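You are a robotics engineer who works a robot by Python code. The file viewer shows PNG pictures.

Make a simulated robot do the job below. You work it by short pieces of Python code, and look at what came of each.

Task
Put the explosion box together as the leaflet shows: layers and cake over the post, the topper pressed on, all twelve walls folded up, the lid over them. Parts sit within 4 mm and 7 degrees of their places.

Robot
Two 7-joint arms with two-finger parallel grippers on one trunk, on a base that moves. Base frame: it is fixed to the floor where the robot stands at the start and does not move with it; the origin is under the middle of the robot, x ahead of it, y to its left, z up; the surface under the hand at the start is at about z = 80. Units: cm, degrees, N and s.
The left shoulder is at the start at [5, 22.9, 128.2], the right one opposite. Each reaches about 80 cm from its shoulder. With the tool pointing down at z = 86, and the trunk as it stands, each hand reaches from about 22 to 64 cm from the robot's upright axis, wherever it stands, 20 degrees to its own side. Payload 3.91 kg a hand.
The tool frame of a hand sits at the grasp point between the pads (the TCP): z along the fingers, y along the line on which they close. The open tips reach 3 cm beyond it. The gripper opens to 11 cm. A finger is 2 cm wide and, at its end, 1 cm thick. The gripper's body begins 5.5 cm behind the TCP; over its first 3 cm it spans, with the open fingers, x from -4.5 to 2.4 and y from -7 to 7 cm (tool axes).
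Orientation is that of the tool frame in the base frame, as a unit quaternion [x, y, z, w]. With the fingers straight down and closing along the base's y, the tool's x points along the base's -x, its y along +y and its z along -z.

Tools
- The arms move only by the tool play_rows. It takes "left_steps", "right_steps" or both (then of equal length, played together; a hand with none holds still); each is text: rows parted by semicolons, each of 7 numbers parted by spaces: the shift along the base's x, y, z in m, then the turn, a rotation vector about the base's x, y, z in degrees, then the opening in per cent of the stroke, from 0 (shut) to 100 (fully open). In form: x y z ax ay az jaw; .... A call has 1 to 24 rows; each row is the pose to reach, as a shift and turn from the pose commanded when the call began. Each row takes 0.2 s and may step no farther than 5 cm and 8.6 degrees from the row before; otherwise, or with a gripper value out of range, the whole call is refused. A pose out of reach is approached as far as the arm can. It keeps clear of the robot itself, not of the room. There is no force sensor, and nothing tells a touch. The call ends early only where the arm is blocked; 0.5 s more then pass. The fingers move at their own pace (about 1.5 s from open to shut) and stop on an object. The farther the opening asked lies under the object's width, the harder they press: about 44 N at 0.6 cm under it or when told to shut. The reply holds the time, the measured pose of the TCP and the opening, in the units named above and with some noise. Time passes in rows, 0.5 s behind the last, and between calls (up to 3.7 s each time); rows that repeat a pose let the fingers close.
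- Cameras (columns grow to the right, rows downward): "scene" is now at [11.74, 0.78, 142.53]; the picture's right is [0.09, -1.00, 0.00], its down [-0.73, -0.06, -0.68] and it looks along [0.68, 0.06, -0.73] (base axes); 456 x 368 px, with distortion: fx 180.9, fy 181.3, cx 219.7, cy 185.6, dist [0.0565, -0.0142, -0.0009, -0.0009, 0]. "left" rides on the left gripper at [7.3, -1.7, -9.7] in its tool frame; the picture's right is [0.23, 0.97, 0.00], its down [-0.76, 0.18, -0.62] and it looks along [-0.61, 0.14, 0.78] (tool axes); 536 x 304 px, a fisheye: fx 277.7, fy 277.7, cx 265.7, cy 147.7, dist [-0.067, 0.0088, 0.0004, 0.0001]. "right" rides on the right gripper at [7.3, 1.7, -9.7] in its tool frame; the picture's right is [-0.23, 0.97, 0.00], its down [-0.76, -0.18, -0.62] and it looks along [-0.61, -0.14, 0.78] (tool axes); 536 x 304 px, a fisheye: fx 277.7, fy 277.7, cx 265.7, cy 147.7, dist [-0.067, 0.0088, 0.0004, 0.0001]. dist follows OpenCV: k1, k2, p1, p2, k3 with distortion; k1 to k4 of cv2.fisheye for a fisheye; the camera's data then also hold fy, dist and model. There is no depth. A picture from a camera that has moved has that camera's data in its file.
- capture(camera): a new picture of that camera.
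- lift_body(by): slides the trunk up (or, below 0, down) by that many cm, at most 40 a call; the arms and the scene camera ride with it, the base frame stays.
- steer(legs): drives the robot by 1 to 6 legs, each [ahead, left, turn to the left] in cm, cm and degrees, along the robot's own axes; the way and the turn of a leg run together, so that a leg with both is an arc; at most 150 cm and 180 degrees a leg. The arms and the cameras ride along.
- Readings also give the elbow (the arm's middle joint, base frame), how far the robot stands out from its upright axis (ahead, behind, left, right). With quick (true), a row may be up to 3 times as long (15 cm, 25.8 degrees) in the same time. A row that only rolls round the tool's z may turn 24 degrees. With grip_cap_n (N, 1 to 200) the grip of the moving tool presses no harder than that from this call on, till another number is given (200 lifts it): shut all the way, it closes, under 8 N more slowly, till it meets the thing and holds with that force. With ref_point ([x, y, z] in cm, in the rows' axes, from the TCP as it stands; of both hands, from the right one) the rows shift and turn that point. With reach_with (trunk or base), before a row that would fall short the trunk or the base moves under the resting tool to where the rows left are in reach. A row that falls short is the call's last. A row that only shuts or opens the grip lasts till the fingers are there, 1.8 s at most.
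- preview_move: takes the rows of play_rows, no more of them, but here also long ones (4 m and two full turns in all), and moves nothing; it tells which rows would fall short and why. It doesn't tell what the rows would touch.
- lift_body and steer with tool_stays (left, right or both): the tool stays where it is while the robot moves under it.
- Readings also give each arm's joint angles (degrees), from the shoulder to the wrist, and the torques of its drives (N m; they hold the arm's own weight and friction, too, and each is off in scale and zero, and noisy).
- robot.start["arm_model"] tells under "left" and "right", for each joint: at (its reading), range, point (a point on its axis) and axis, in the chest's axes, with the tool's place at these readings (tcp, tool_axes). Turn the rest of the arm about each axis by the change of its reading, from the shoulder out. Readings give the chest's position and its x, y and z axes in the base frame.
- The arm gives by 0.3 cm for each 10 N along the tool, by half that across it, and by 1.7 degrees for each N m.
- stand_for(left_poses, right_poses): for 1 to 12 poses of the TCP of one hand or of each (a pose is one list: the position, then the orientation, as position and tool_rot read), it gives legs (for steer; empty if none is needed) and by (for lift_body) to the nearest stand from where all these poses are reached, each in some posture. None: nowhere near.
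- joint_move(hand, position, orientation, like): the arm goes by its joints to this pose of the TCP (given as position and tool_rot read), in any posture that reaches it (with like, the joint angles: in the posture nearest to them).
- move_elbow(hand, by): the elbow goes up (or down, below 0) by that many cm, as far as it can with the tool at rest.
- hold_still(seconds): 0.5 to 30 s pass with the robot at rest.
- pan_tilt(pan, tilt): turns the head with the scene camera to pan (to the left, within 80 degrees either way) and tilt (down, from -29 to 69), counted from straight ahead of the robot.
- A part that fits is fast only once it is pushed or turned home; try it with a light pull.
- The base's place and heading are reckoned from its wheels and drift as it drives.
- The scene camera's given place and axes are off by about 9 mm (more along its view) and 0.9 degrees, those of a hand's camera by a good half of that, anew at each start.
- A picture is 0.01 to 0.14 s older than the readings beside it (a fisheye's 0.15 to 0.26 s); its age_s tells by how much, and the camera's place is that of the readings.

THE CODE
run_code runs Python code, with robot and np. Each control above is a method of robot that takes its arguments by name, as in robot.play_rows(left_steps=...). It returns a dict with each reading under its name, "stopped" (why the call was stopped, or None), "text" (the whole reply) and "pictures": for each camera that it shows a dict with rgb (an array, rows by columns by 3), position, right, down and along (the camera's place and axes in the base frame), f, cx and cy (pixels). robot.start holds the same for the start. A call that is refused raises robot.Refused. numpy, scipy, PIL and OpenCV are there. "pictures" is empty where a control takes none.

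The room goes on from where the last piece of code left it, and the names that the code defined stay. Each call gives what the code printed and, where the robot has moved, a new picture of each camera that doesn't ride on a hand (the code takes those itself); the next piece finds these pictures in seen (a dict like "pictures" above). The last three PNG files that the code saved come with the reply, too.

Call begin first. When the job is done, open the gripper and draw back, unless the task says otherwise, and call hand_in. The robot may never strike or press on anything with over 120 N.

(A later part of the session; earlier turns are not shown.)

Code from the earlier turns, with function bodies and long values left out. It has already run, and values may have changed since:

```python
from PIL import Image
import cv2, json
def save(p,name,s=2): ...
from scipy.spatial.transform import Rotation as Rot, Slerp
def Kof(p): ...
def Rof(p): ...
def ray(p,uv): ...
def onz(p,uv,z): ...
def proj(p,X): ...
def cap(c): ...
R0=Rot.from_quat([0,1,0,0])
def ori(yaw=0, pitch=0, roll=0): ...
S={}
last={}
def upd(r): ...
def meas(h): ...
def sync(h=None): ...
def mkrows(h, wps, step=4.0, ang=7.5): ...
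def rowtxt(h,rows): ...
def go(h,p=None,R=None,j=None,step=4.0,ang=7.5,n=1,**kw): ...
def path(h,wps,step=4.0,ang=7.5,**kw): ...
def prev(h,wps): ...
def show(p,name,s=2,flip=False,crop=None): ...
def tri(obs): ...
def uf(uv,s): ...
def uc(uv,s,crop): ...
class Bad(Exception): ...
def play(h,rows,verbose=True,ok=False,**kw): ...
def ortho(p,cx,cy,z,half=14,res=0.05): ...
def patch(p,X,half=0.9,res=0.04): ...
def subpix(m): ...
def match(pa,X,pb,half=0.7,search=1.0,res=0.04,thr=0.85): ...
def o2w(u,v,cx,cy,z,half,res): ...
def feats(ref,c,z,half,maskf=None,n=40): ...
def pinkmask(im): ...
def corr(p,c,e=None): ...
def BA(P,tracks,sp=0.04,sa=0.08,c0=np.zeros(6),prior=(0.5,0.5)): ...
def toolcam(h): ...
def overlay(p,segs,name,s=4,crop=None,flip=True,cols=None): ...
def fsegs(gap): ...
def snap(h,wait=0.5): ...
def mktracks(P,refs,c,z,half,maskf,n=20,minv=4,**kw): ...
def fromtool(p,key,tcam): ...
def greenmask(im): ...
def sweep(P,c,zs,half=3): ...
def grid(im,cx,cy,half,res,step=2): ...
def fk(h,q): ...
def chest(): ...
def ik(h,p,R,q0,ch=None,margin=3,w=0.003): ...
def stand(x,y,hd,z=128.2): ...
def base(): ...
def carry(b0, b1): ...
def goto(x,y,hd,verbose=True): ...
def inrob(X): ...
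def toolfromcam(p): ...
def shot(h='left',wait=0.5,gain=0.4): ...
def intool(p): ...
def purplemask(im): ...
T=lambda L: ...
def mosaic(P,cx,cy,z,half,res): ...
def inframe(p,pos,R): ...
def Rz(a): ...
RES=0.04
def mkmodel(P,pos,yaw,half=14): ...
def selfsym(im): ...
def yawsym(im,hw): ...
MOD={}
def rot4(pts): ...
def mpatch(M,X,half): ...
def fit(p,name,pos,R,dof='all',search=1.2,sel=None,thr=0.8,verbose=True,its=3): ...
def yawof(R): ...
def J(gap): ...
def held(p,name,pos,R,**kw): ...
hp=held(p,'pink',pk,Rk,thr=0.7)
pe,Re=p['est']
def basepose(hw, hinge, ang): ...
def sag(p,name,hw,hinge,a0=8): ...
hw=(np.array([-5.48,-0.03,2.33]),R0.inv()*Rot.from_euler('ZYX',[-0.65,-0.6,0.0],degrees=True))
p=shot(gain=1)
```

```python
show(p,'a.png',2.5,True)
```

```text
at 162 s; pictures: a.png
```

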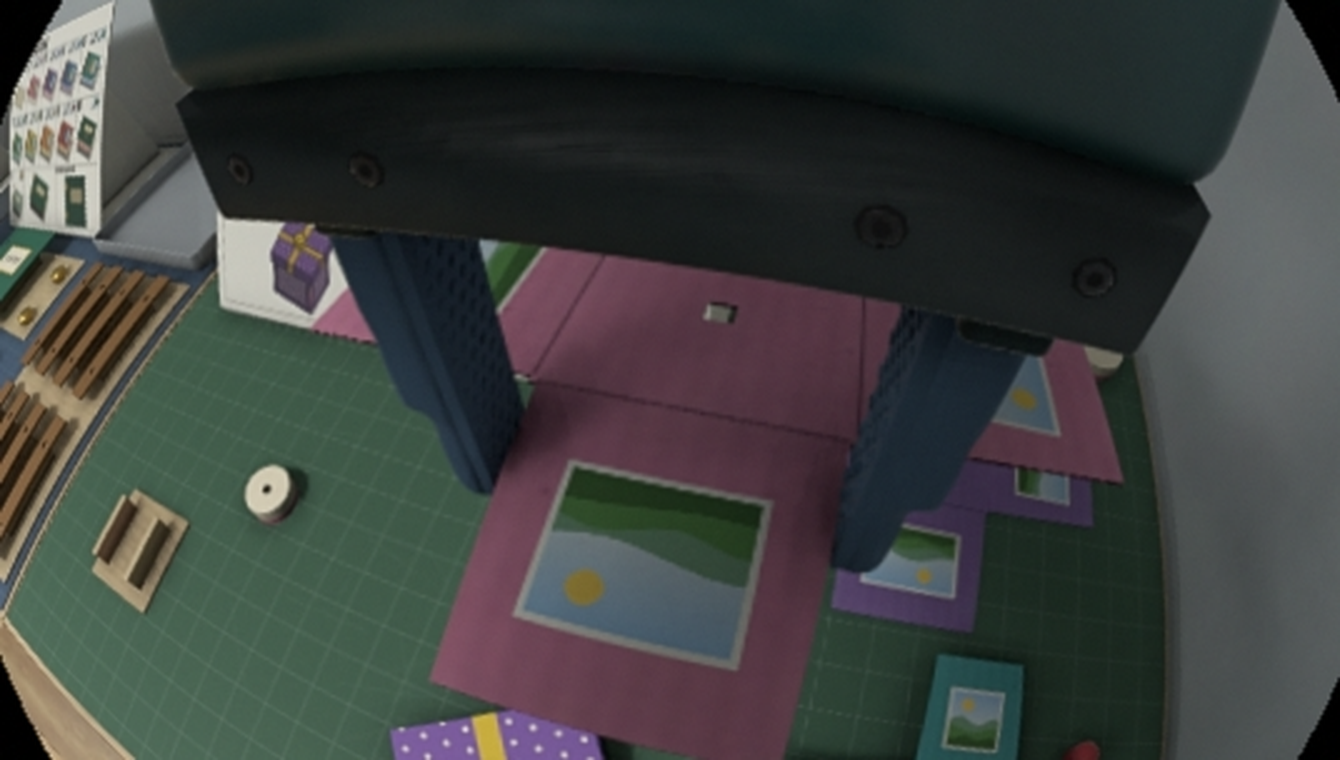

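```python
FP=[]
for pos,R in [([70,-2,104],ori(0,0)),([72,-3,100],ori(0,0)),([76,-8,102],ori(30,0)),([78,-13,100],ori(40,0))]:
    go('left',pos,R,step=2,ang=4,verbose=False); p=shot(); FP.append(p)
    fit(p,'purple',[84.8,-12,80.2],Rz(2),'xyz',search=1.8)
Image.fromarray(np.vstack([np.hstack([q['rgb'][::-1,::-1] for q in FP[:2]]),np.hstack([q['rgb'][::-1,::-1] for q in FP[2:]])])).resize((1608,912),Image.LANCZOS).save('a.png')
```

```text
purple n 11 res 0.06 pos [ 84.47 -12.79  80.15] ypr [1.42 0.   0.  ]
purple n 10 res 0.04 pos [ 84.38 -12.87  80.25] ypr [1.48 0.   0.  ]
purple n 8 res 0.04 pos [ 84.62 -12.82  80.09] ypr [1.34 0.   0.  ]
purple n 7 res 0.05 pos [ 84.54 -12.75  80.13] ypr [1.36 0.   0.  ]
at 169 s; pictures: scene, a.png
```

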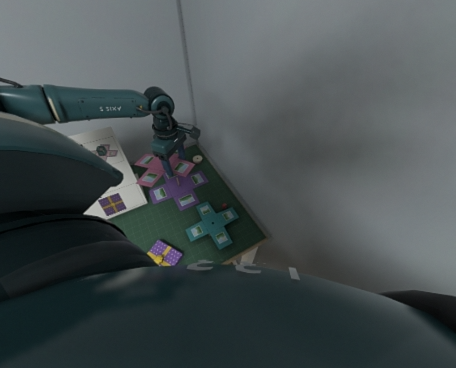

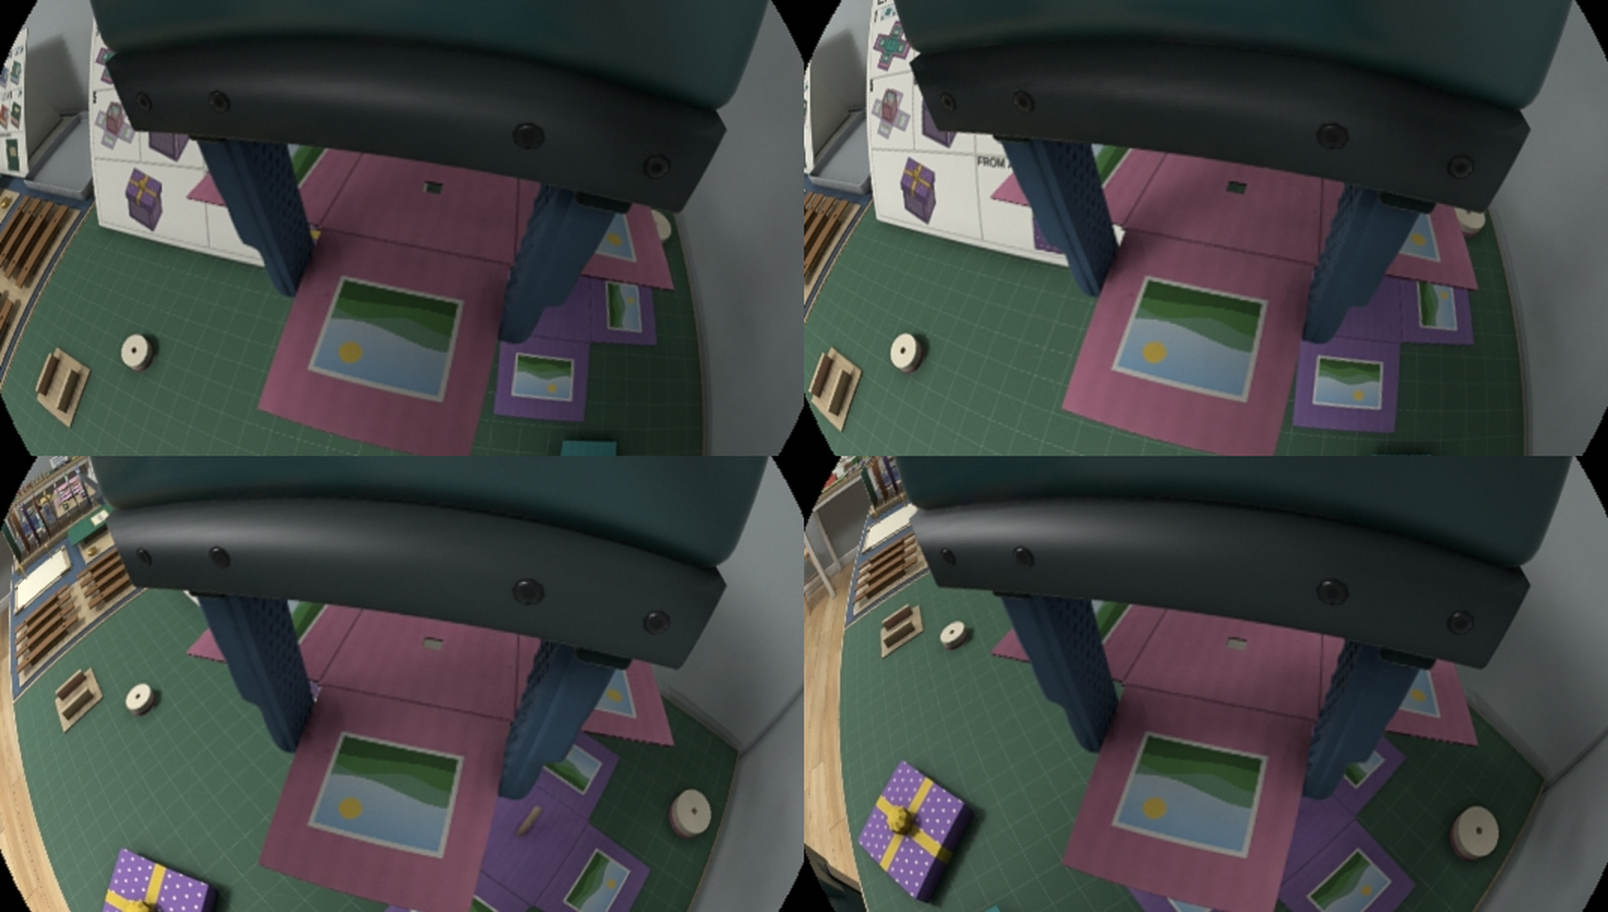

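```python
BP=np.array([84.5,-12.8,80.15]); BY=1.4
hole=np.array([-5.44,-0.03,2.9])
def at(ptool,X,R): return np.array(X,float)-R.apply(ptool)
Rp=ori(BY+0.65,8.4)
top=BP+[0,0,5.3]
go('left',at(hole,top+[0,0,5],Rp),Rp,step=2,ang=4)
p=shot()
camt=intool(p)['position']; los=Rp.apply(hole-camt); los/=np.linalg.norm(los); print(los)
go('left',at(hole,top-los*1.5,Rp),Rp,step=1)
p=shot()
def postsegs(BP,h=5.3,r=0.28):
    return [[BP+[0,0,h]],[BP+[0,r,h-0.2],BP+[0,r,0]],[BP+[0,-r,h-0.2],BP+[0,-r,0]]]
pe,Re=p['est']; print('hole at',pe+Re.apply(hole))
overlay(p,postsegs(BP)+[[pe+Re.apply(hole)]],'a.png',16,crop=(215,150,285,200),cols=['red','red','red','cyan']); show(p,'b.png',2.5,True)
```

```text
left at [ 78.67 -13.09  92.53] err [-0.03 -0.11  0.01] ang [0.31 0.03 0.04] gap 6.97 t 171.6
[ 0.79  0.13 -0.6 ]
left at [ 77.43 -13.27  88.43] err [-0.08 -0.1   0.01] ang [0.18 0.03 0.15] gap 6.97 t 173.4
hole at [ 83.27 -13.09  86.41]
at 174 s; pictures: scene, a.png, b.png
```

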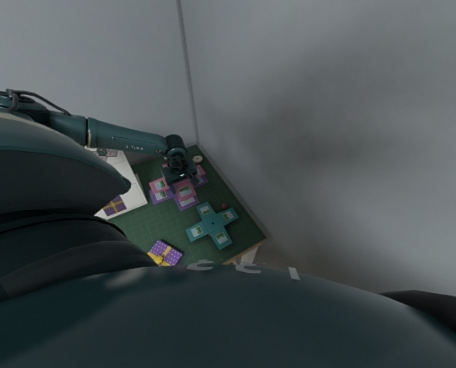

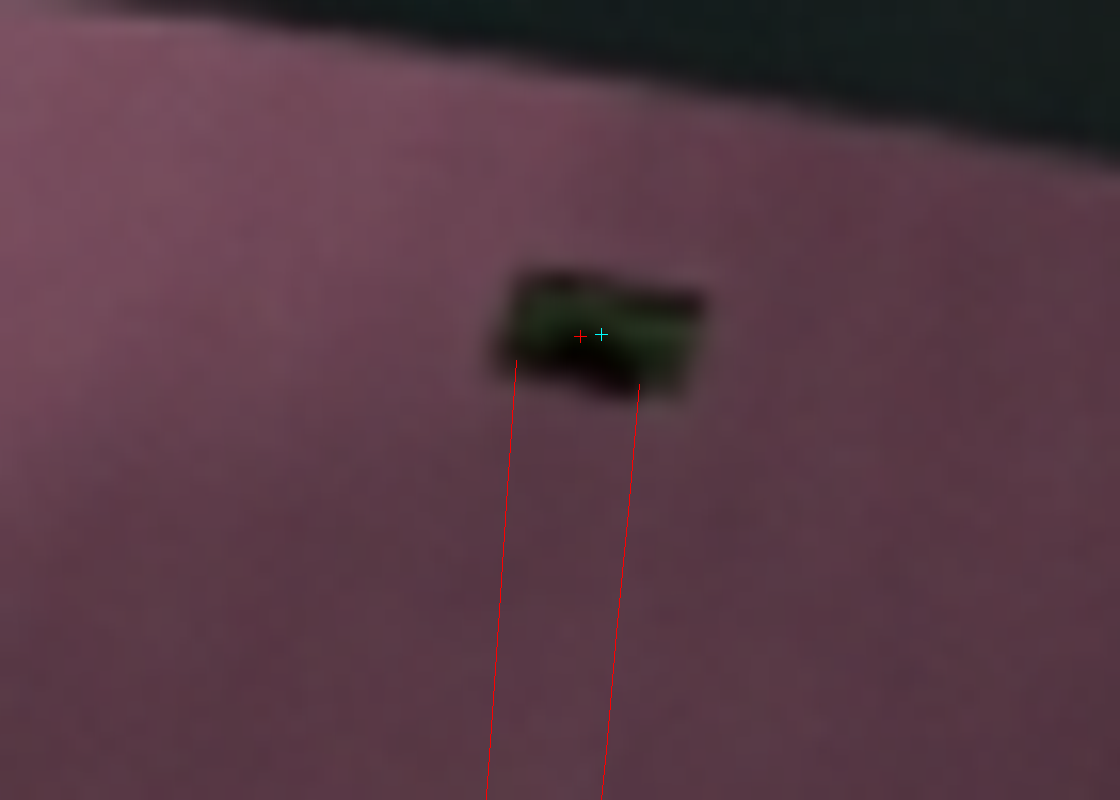

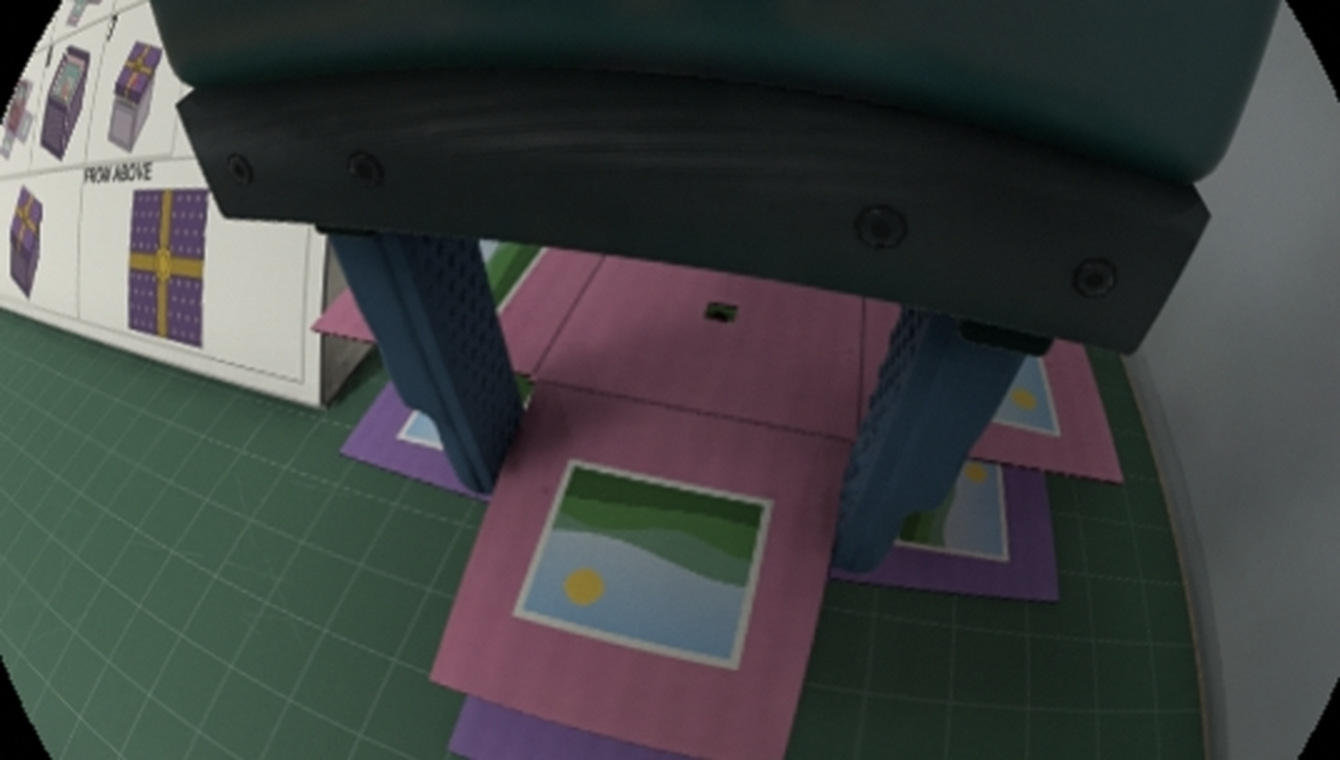

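```python
go('left',at(hole,top+[0,0,0.7],Rp),Rp,step=0.5)
p=shot(); pe,Re=p['est']; print('hole at',pe+Re.apply(hole))
go('left',at(hole,top+[0,0,-0.6],Rp),Rp,step=0.2)
p=shot(); pe,Re=p['est']; print('hole at',pe+Re.apply(hole))
overlay(p,postsegs(BP)+[[pe+Re.apply(hole)]],'a.png',16,crop=(215,150,285,200),cols=['red','red','red','cyan']); show(p,'b.png',2.5,True)
```

```text
left at [ 78.86 -12.92  88.21] err [ 0.16  0.06 -0.01] ang [0.07 0.14 0.14] gap 6.97 t 175.0
hole at [ 84.67 -12.81  86.11]
left at [ 78.75 -12.93  87.01] err [0.05 0.05 0.09] ang [0.07 0.03 0.14] gap 6.97 t 177.1
hole at [ 84.5  -12.84  84.89]
at 178 s; pictures: scene, a.png, b.png
```

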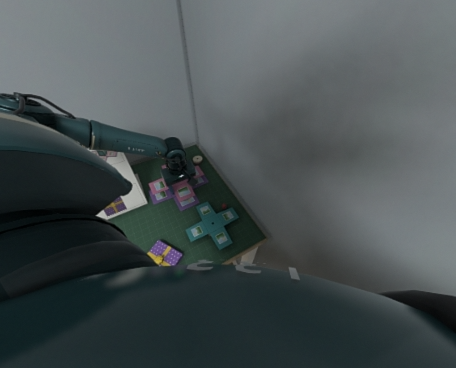

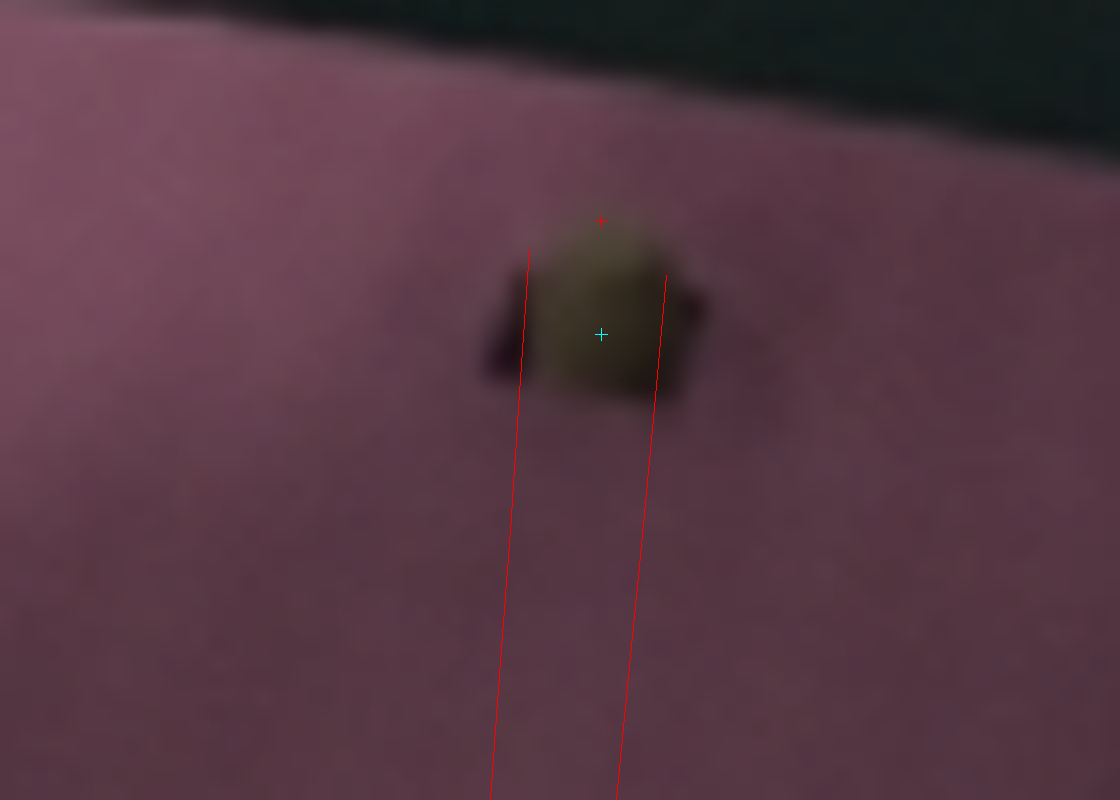

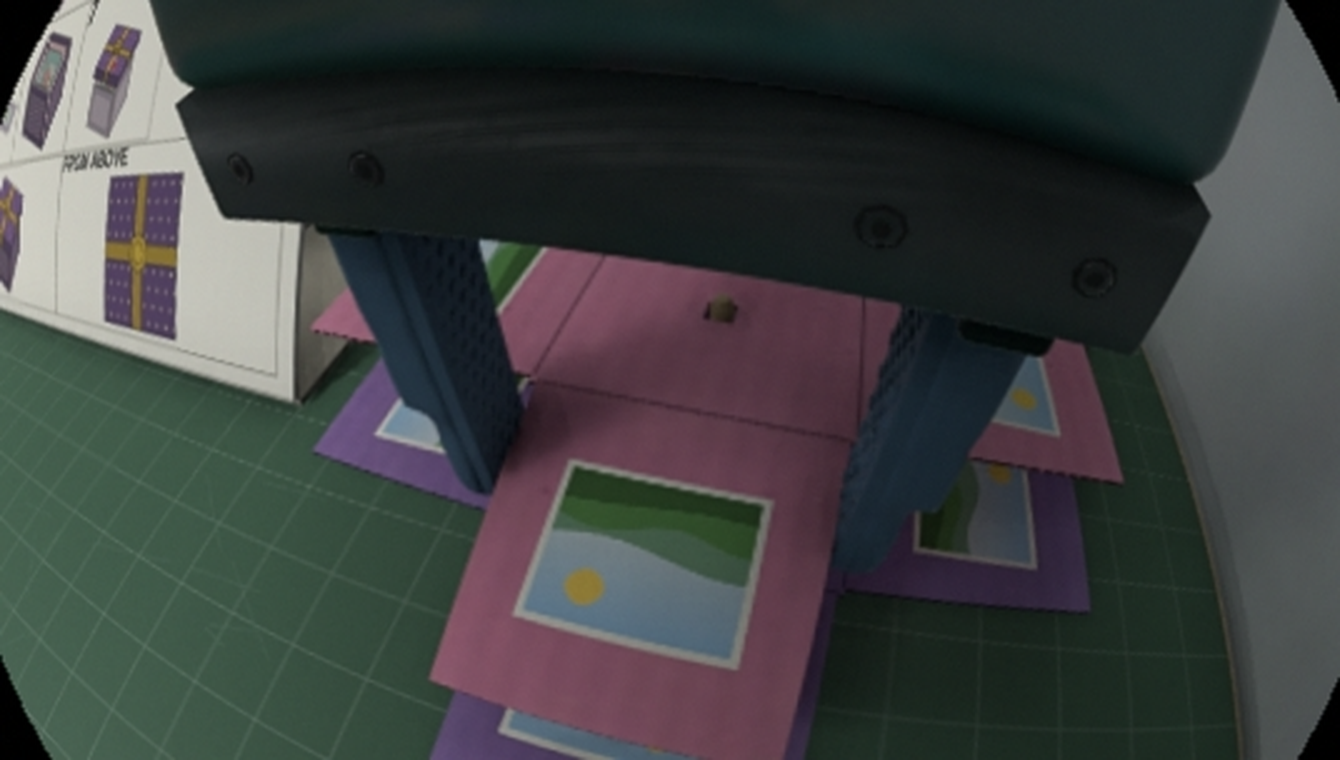

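```python
go('left',at(hole,BP+[0,0,2.2],Rp),Rp,step=0.4)
Rq=ori(BY+0.65,1.5)
P1=at(hole,BP+[0,0,0.65],Rq); print(P1)
go('left',P1,Rq,step=0.3,ang=1.2)
p=shot(); pe,Re=p['est']
show(p,'b.png',2.5,True)
f=fit(p,'pink',pe+Re.apply(hw[0]),Re*hw[1],thr=0.7,sel=lambda F:F[:,0]<-4)
def outline(name,pos,R):
    h,w0,w1,L=DIM[name]; o=[]
    for k in range(4):
        o.append(pos+(R*Rz(90*k)).apply([[h,w0,0],[h+L,w1,0],[h+L,-w1,0],[h,-w0,0],[h,w0,0]]))
    return o
DIM=dict(pink=(3.77,3.63,3.27,7.2),purple=(4.52,4.37,4.07,7.82))
overlay(p,outline('purple',BP,Rz(BY)),'a.png',3,crop=(40,0,520,220))
```

```text
left at [ 78.78 -12.98  84.4 ] err [ 0.08 -0.   -0.02] ang [0.08 0.03 0.02] gap 6.97 t 179.3
[ 78.99 -12.97  83.56]
left at [ 78.95 -12.89  83.65] err [-0.04  0.08  0.09] ang [-0.48 -0.23  0.12] gap 6.97 t 181.0
pink n 6 res 0.07 pos [ 84.59 -12.86  81.47] ypr [ 1.14 -2.4  -1.48]
at 181 s; pictures: scene, b.png, a.png
```

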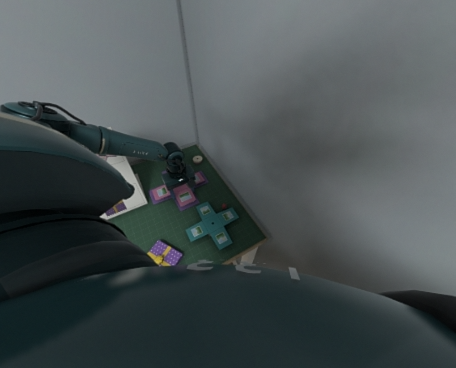

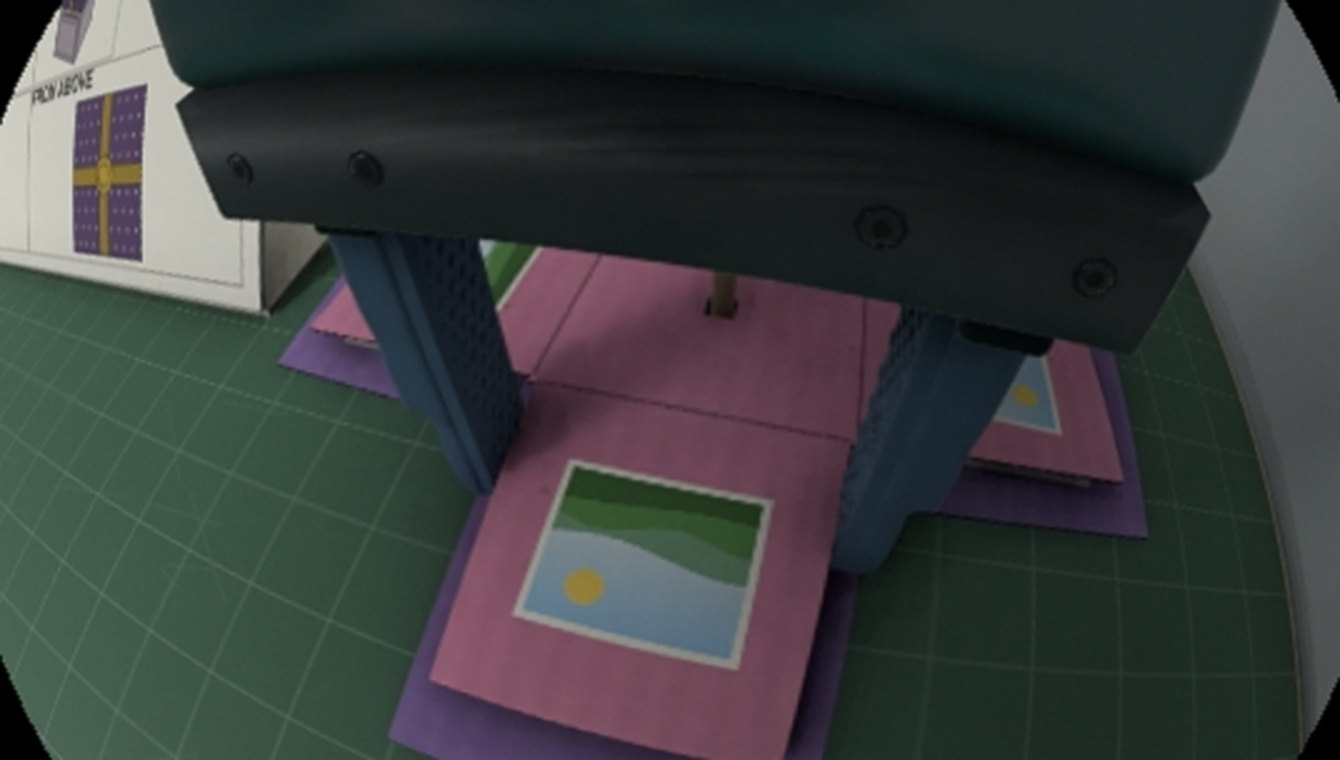

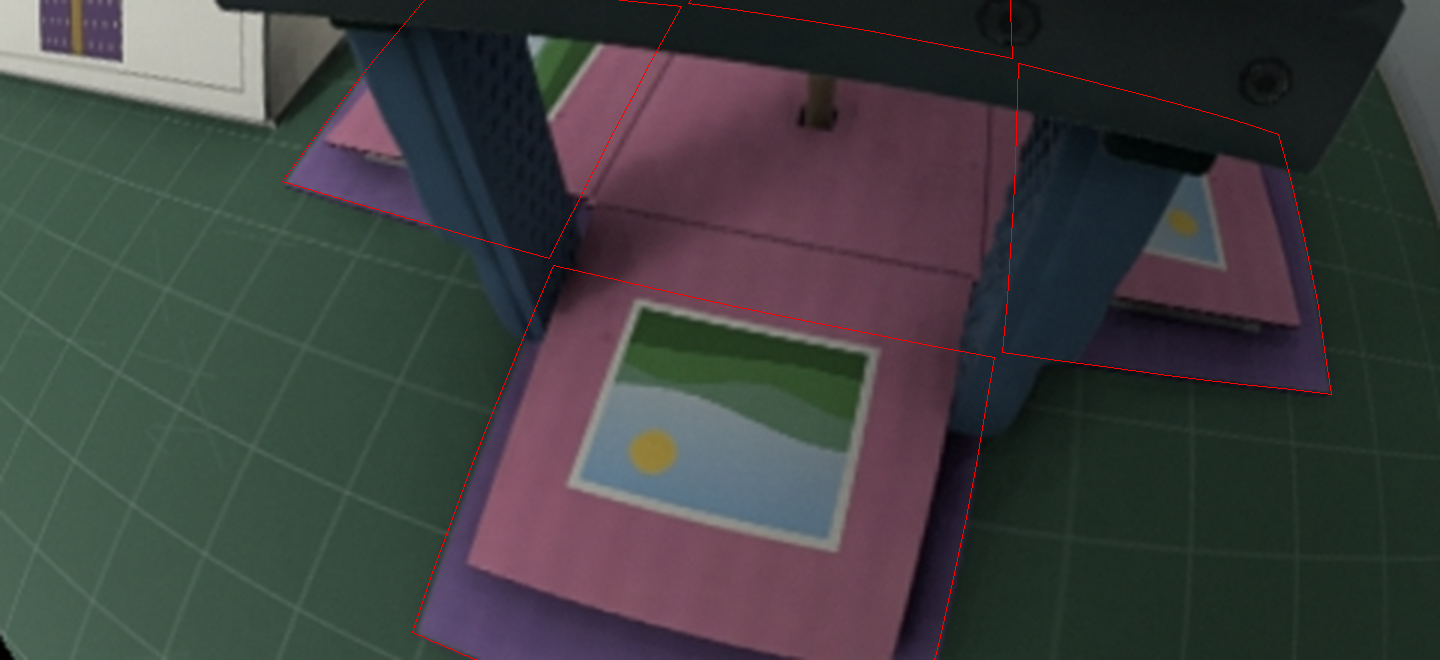

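```python
go('left',S['left']['p']+[0,0,-0.25],step=0.2)
go('left',j=J(8.6)); go('left',n=2)
go('left',S['left']['p']+[0,0,4],step=1)
go('left',[82,-12.8,95],ori(BY,0),100)
p=shot(); show(p,'a.png',2.5,True)
f=fit(p,'pink',BP+[0,0,0.15],Rz(BY))
overlay(p,outline('purple',BP,Rz(BY)),'b.png',3,crop=(100,0,450,220))
```

```text
left at [ 79.11 -12.92  83.28] err [ 0.12  0.05 -0.05] ang [-0.23 -0.05 -0.03] gap 6.97 t 182.2
left at [ 79.06 -12.84  83.26] err [ 0.07  0.13 -0.07] ang [-0.    0.07 -0.02] gap 8.58 t 182.8
left at [ 79.06 -12.85  83.26] err [ 0.07  0.12 -0.07] ang [-0.    0.07 -0.02] gap 8.58 t 183.3
left at [ 78.9  -12.84  87.2 ] err [-0.09  0.13 -0.13] ang [-0.    0.07 -0.02] gap 8.58 t 184.5
left at [ 82.08 -12.72  94.86] err [ 0.08  0.08 -0.14] ang [-0.    0.23  0.09] gap 11.0 t 185.6
pink n 19 res 0.12 pos [ 84.55 -12.65  80.17] ypr [1.64 0.49 0.07]
at 186 s; pictures: scene, a.png, b.png
```

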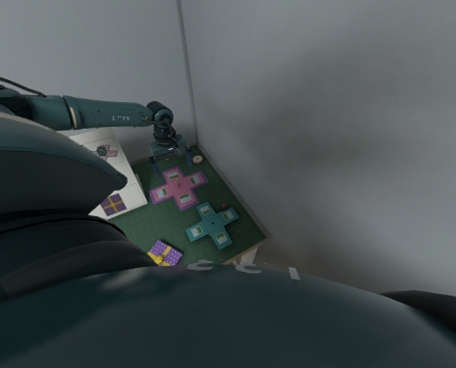

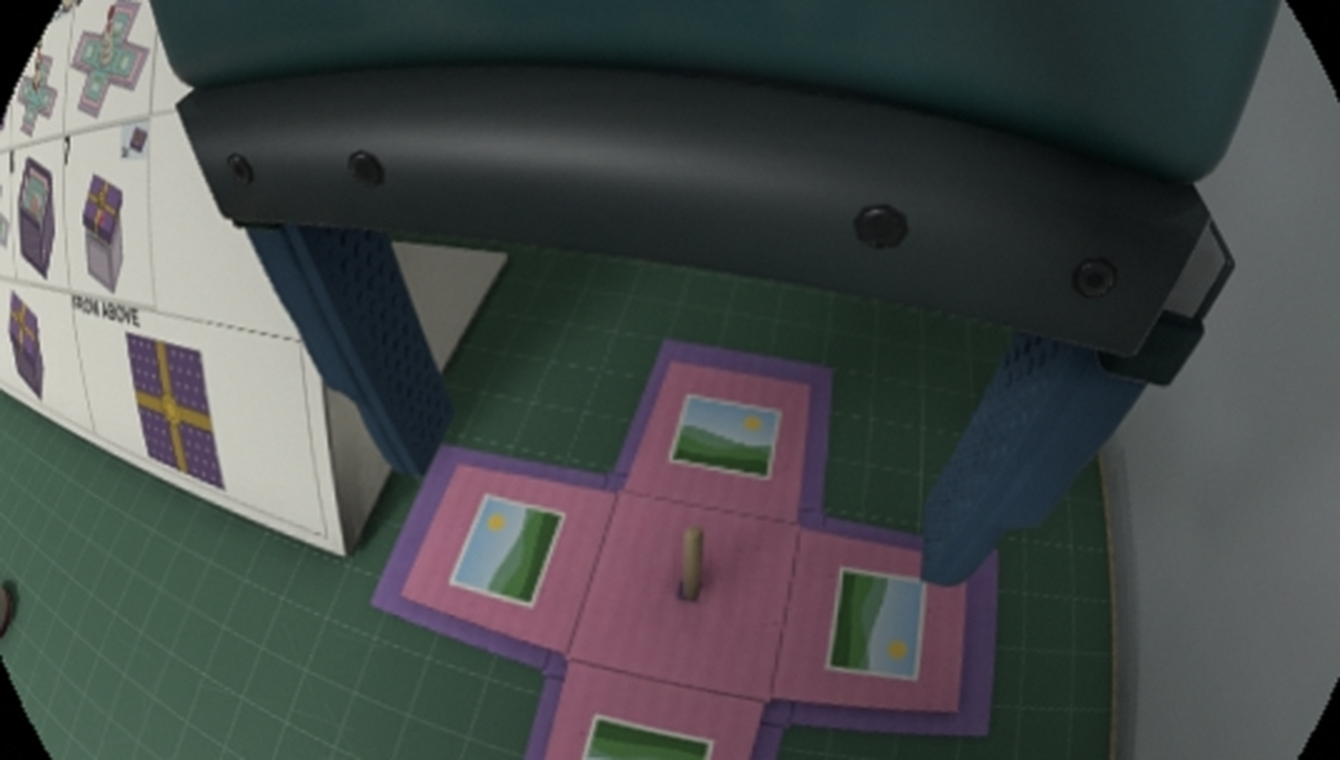

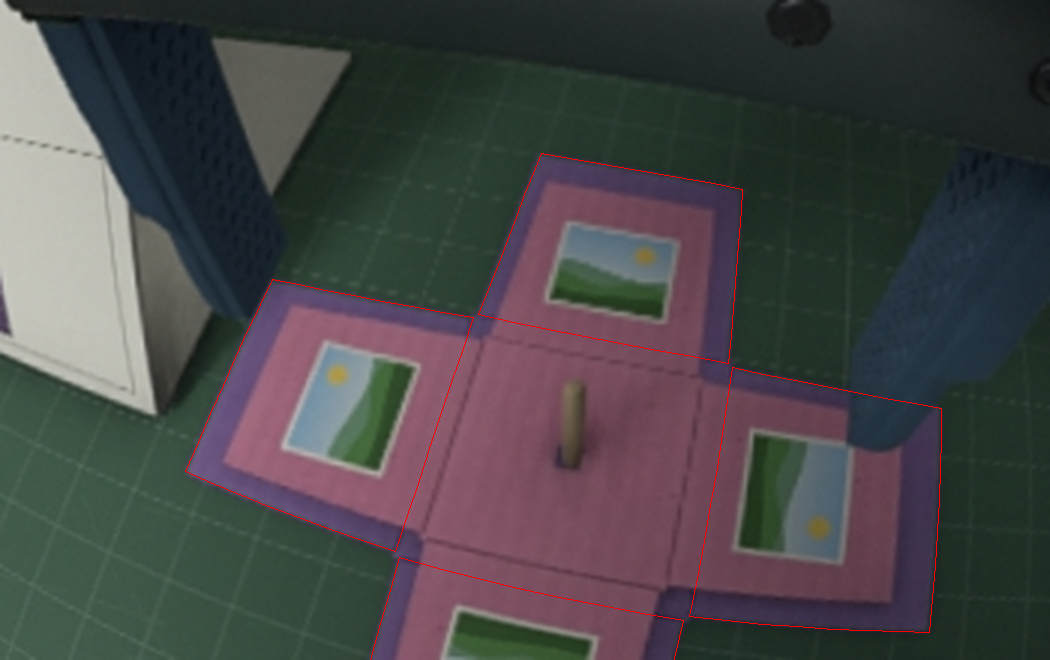

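```python
PT=[]
for pos,R in [([60,-17,96],ori(0,0)),([62,-16,92],ori(-10,-8)),([58,-14,92],ori(-40,5)),([60,-19,93],ori(35,0)),([64,-17,99],ori(0,-15)),([55,-16,91],ori(-5,15))]:
    go('left',pos,R); PT.append(shot()); print(last['left_elbow'],last['left_joint angles'])
show(PT[0],'a.png',2.5,True); show(PT[5],'b.png',2.5,True)
```

```text
left at [ 59.95 -16.76  95.93] err [-0.05  0.24 -0.07] ang [ 0.11 -0.23  0.  ] gap 11.0 t 187.8
[73.49, 8.39, 122.75] [66.2, 68.0, -91.3, 125.7, -111.5, 76.7, -57.9]
left at [ 62.07 -15.92  92.03] err [0.07 0.08 0.03] ang [-0.01  0.29 -0.35] gap 11.0 t 189.2
[73.36, 9.79, 122.07] [62.3, 70.0, -92.5, 116.3, -103.6, 67.6, -81.1]
left at [ 57.85 -14.05  92.12] err [-0.15 -0.05  0.12] ang [-0.15 -0.07 -0.03] gap 11.0 t 191.0
[73.28, 9.59, 122.23] [63.5, 68.7, -101.2, 130.7, -127.6, 70.5, -87.9]
left at [ 59.99 -19.11  92.94] err [-0.01 -0.11 -0.06] ang [0.01 0.36 0.17] gap 11.0 t 194.2
[73.25, 6.73, 120.31] [59.6, 62.8, -87.6, 118.9, -114.3, 75.4, -24.4]
left at [ 63.91 -16.97  98.92] err [-0.09  0.03 -0.08] ang [-0.37  0.17 -0.18] gap 11.0 t 196.4
[73.63, 11.99, 124.22] [63.9, 74.7, -81.4, 114.9, -88.1, 74.9, -81.1]
left at [ 55.01 -15.77  91.01] err [0.01 0.23 0.01] ang [-0.08 -0.19  0.25] gap 11.0 t 198.4
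[72.13, 3.57, 117.18] [55.0, 54.6, -96.3, 129.5, -138.8, 88.5, -41.6]
at 199 s; pictures: scene, a.png, b.png
```

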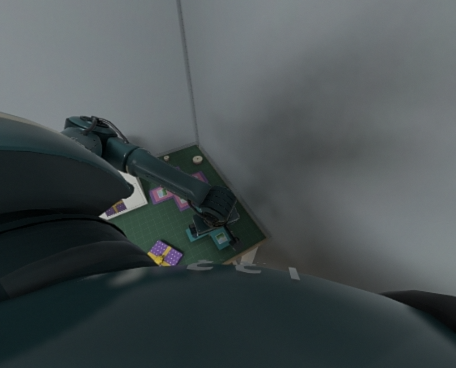

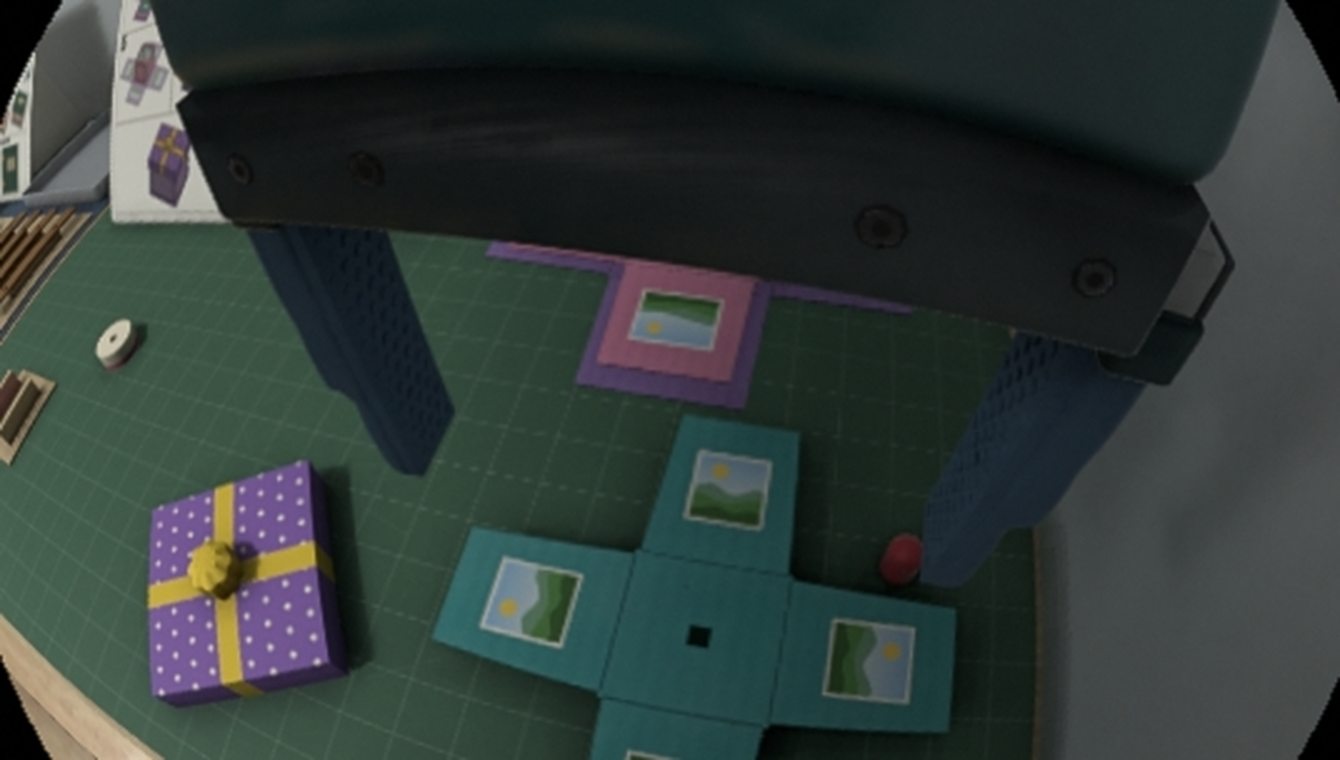

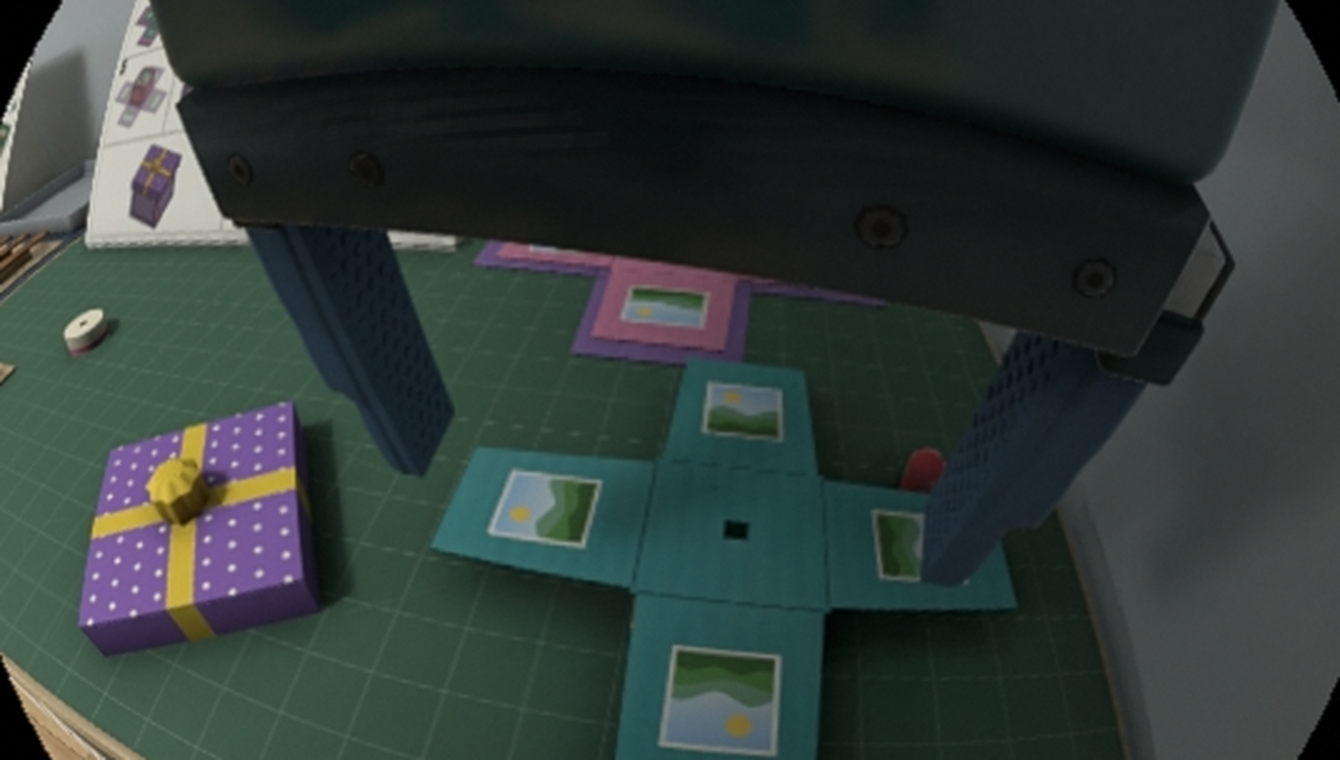

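```python
c0=onz(PT[0],uf((699,636),2.5),82)[0]; print(c0)
def tealmask(im):
    a=im.astype(int); m=((a[...,2]-a[...,0])>25)&((a[...,1]-a[...,0])>25)&(np.abs(a[...,1]-a[...,2])<14)
    cn,_=cv2.findContours(m.astype(np.uint8),cv2.RETR_EXTERNAL,cv2.CHAIN_APPROX_NONE)
    mask=np.zeros(im.shape[:2],np.uint8); cv2.drawContours(mask,[max(cn,key=cv2.contourArea)],-1,255,-1)
    return cv2.erode(mask,np.ones((15,15),np.uint8))
trT=mktracks(PT,[1,3,4],c0[:2],82,13,tealmask,25,minv=3)
c_,E_,X_=BA(PT,trT,sp=0.06,sa=0.12,prior=(0.03,0.03)); print(np.percentile(X_[:,2],[10,50,90]))
PTc=[corr(p,c_,e) for p,e in zip(PT,E_)]
pos=np.array([c0[0],c0[1],np.median(X_[:,2])]); yaw=1.0
for it in range(3):
    im=mkmodel(PTc,pos,yaw); d,sc=selfsym(im); pos[:2]+=Rz(yaw).apply([*d,0])[:2]
    im=mkmodel(PTc,pos,yaw); a=yawsym(im,0); yaw+=a; print(pos,yaw,d,sc)
MOD['teal']=dict(im=mkmodel(PTc,pos,yaw),pos=pos.copy(),yaw=yaw)
grid(cv2.resize(MOD['teal']['im'],None,fx=1.6,fy=1.6,interpolation=cv2.INTER_CUBIC),0,0,14,RES/1.6,1).save('a.png')
```

```text
[ 60.55 -17.63  82.  ]
27 [27, 25, 27, 25, 27, 22]
c [-0.  0.  0.  0. -0.  0.] sd [0.03 0.03 0.03 0.03 0.03 0.03] med res px 0.04067772059416086
[82.01 82.03 82.07]
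[ 60.48 -17.71  82.03] 1.5000000000000022 [-0.07 -0.08] 0.63688236
[ 60.48 -17.71  82.03] 1.500000000000004 [-0.  0.] 0.64065045
[ 60.48 -17.71  82.03] 1.5000000000000058 [-0.  0.] 0.6406854
at 199 s; pictures: a.png
```

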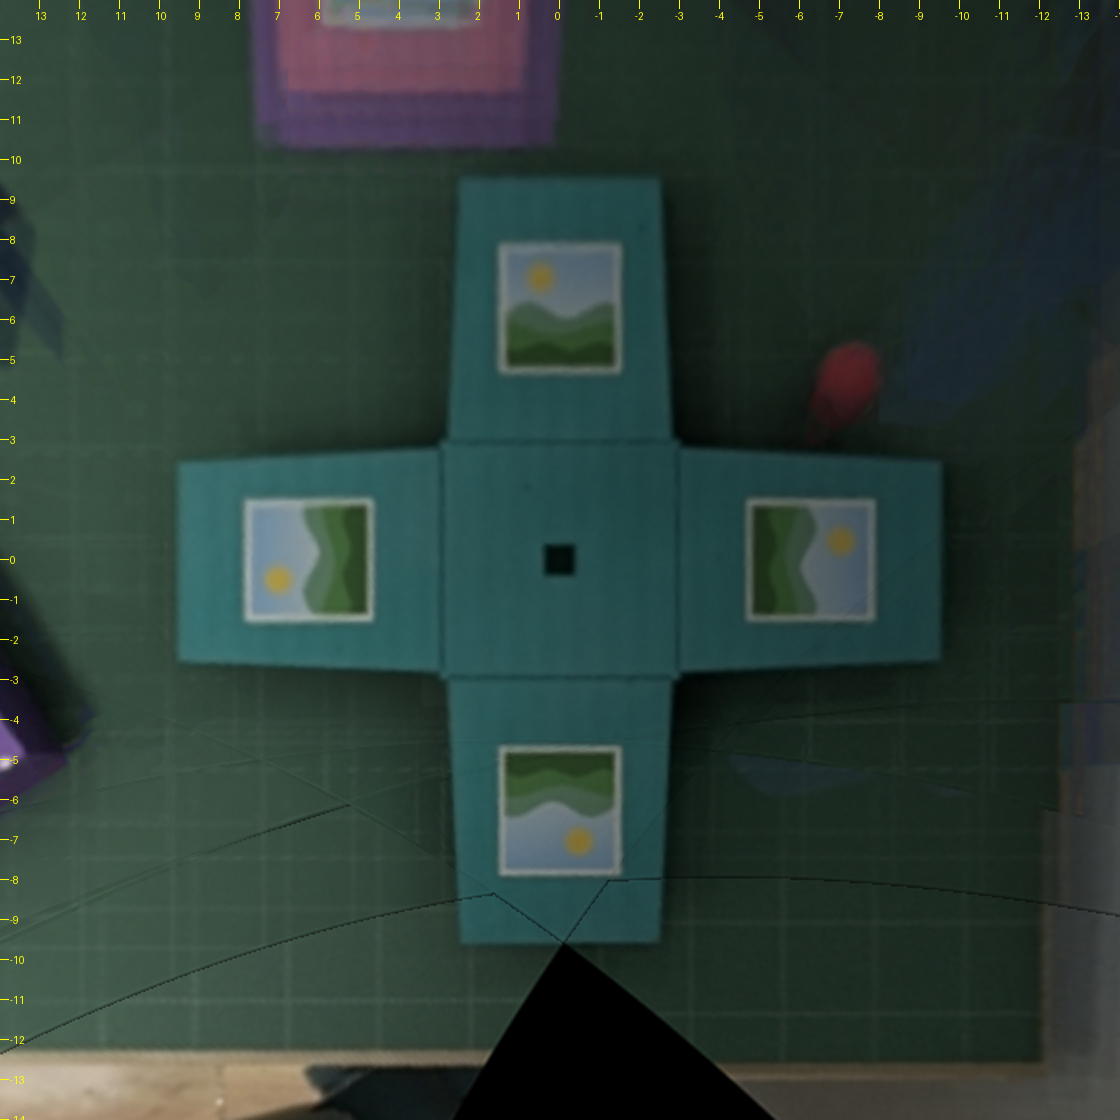

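```python
DIM['teal']=(2.97,2.82,2.5,6.6)
MOD['teal']['F']=np.vstack([rot4(np.array([[4.72,1.47],[4.72,-1.47],[7.85,1.47],[7.85,-1.47],[7.05,0.5],[6.1,0.0]])),[[0,0,0]]])
tk,Rt=MOD['teal']['pos'],Rz(1.5)
G=tk+Rt.apply([-4.6,0,0])
go('left',[G[0],G[1],86.5],ori(yawof(Rt)),J(7.2))
p=shot(); tk,Rt=fit(p,'teal',tk,Rt,'xyz'); G=tk+Rt.apply([-4.6,0,0])
go('left',[G[0],G[1],tk[2]+2.35],ori(yawof(Rt)),step=1)
p=shot(); show(p,'a.png',3,True,crop=(60,0,476,220))
hp=held(p,'teal',tk,Rt,thr=0.7,dof='xyz')
```

```text
left at [ 55.96 -17.88  86.63] err [ 0.08 -0.05  0.13] ang [-0.12  0.23  0.1 ] gap 9.6 t 199.9
teal n 11 res 0.08 pos [ 60.45 -17.69  82.01] ypr [1.42 0.   0.  ]
left at [ 55.88 -17.74  84.43] err [0.03 0.06 0.07] ang [ 0.34  0.   -0.27] gap 7.23 t 202.1
teal n 10 res 0.13 pos [ 60.48 -17.8   82.08] ypr [1.35 0.   0.  ]
  in tool [-4.59 -0.08  2.37] [ 0.21  0.09 -0.3 ]
at 203 s; pictures: scene, a.png
```

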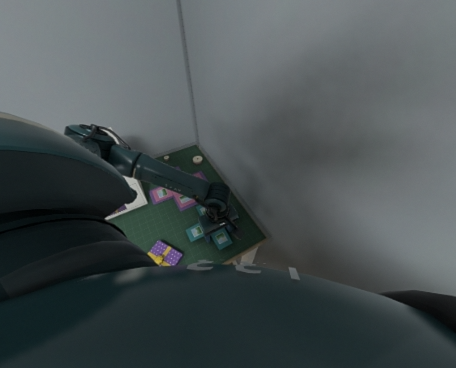

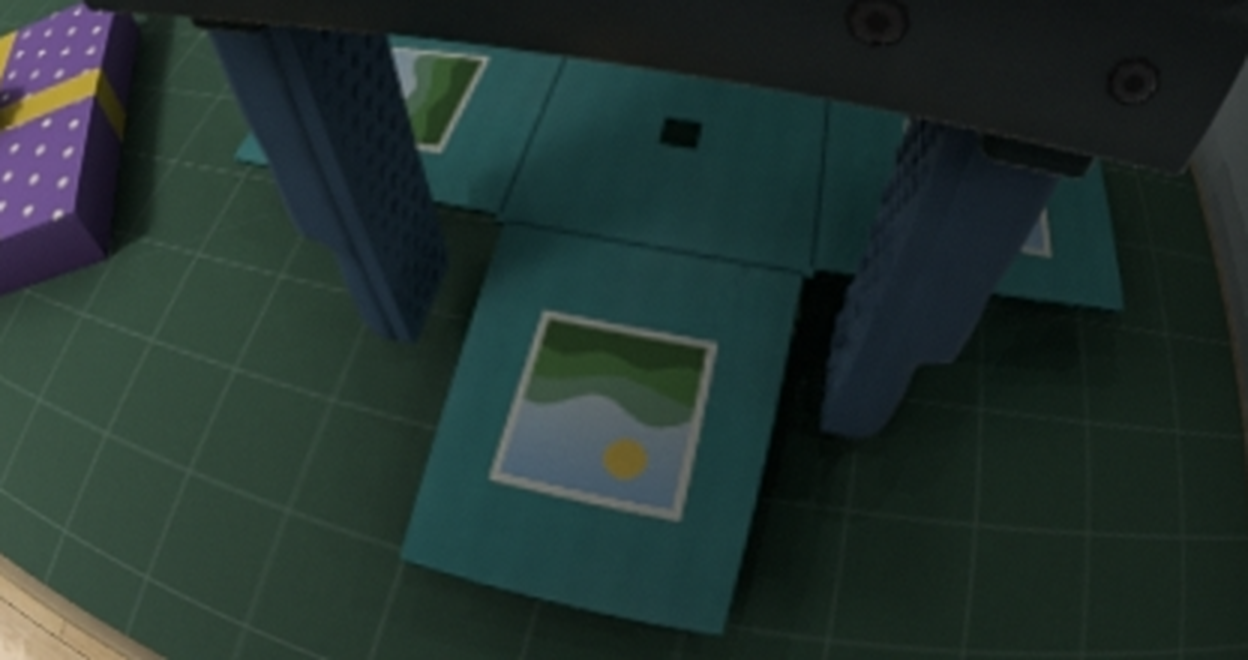

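```python
go('left',j=J(4.0),grip_cap_n=15); go('left',n=3)
p=shot(); hw=held(p,'teal',tk,Rt,thr=0.7,dof='xyz')
go('left',S['left']['p']+[0,0,6.0],step=0.6)
p=shot(wait=1.5); show(p,'a.png',3,True,crop=(60,0,476,220))
pe,Re=p['est']; h2=held(p,'teal',pe+Re.apply(hw[0]),Re*hw[1],thr=0.7,sel=lambda F:F[:,0]<-4)
h2=held(p,'teal',pe+Re.apply(hw[0]),Re*hw[1],thr=0.7,sel=lambda F:F[:,0]<-4,dof='xyz')
hb=sag(p,'teal',h2,2.97)
```

```text
left at [ 55.88 -17.74  84.45] err [0.01 0.07 0.05] ang [ 0.11 -0.08 -0.16] gap 5.37 t 204.7
left at [ 55.88 -17.74  84.45] err [0.01 0.07 0.05] ang [ 0.11 -0.08 -0.16] gap 5.37 t 205.4
teal n 10 res 0.13 pos [ 60.5  -17.75  82.07] ypr [0.64 0.   0.  ]
  in tool [-4.61 -0.03  2.39] [-0.5   0.09 -0.29]
left at [ 55.63 -17.77  90.43] err [-0.25  0.05  0.  ] ang [ 0.04 -0.06 -0.21] gap 5.37 t 208.2
teal n 6 res 0.04 pos [ 60.39 -17.76  88.05] ypr [ 0.69 -0.63 -0.35]
  in tool [-4.62 -0.01  2.34] [-0.4  -0.55 -0.58]
teal n 6 res 0.08 pos [ 60.38 -17.76  88.  ] ypr [ 0.76  0.   -0.06]
  in tool [-4.61 -0.    2.39] [-0.33  0.09 -0.29]
sag 3.5 dy -0.0 hole in tool [-4.6  -0.01  2.57]
at 210 s; pictures: scene, a.png
```

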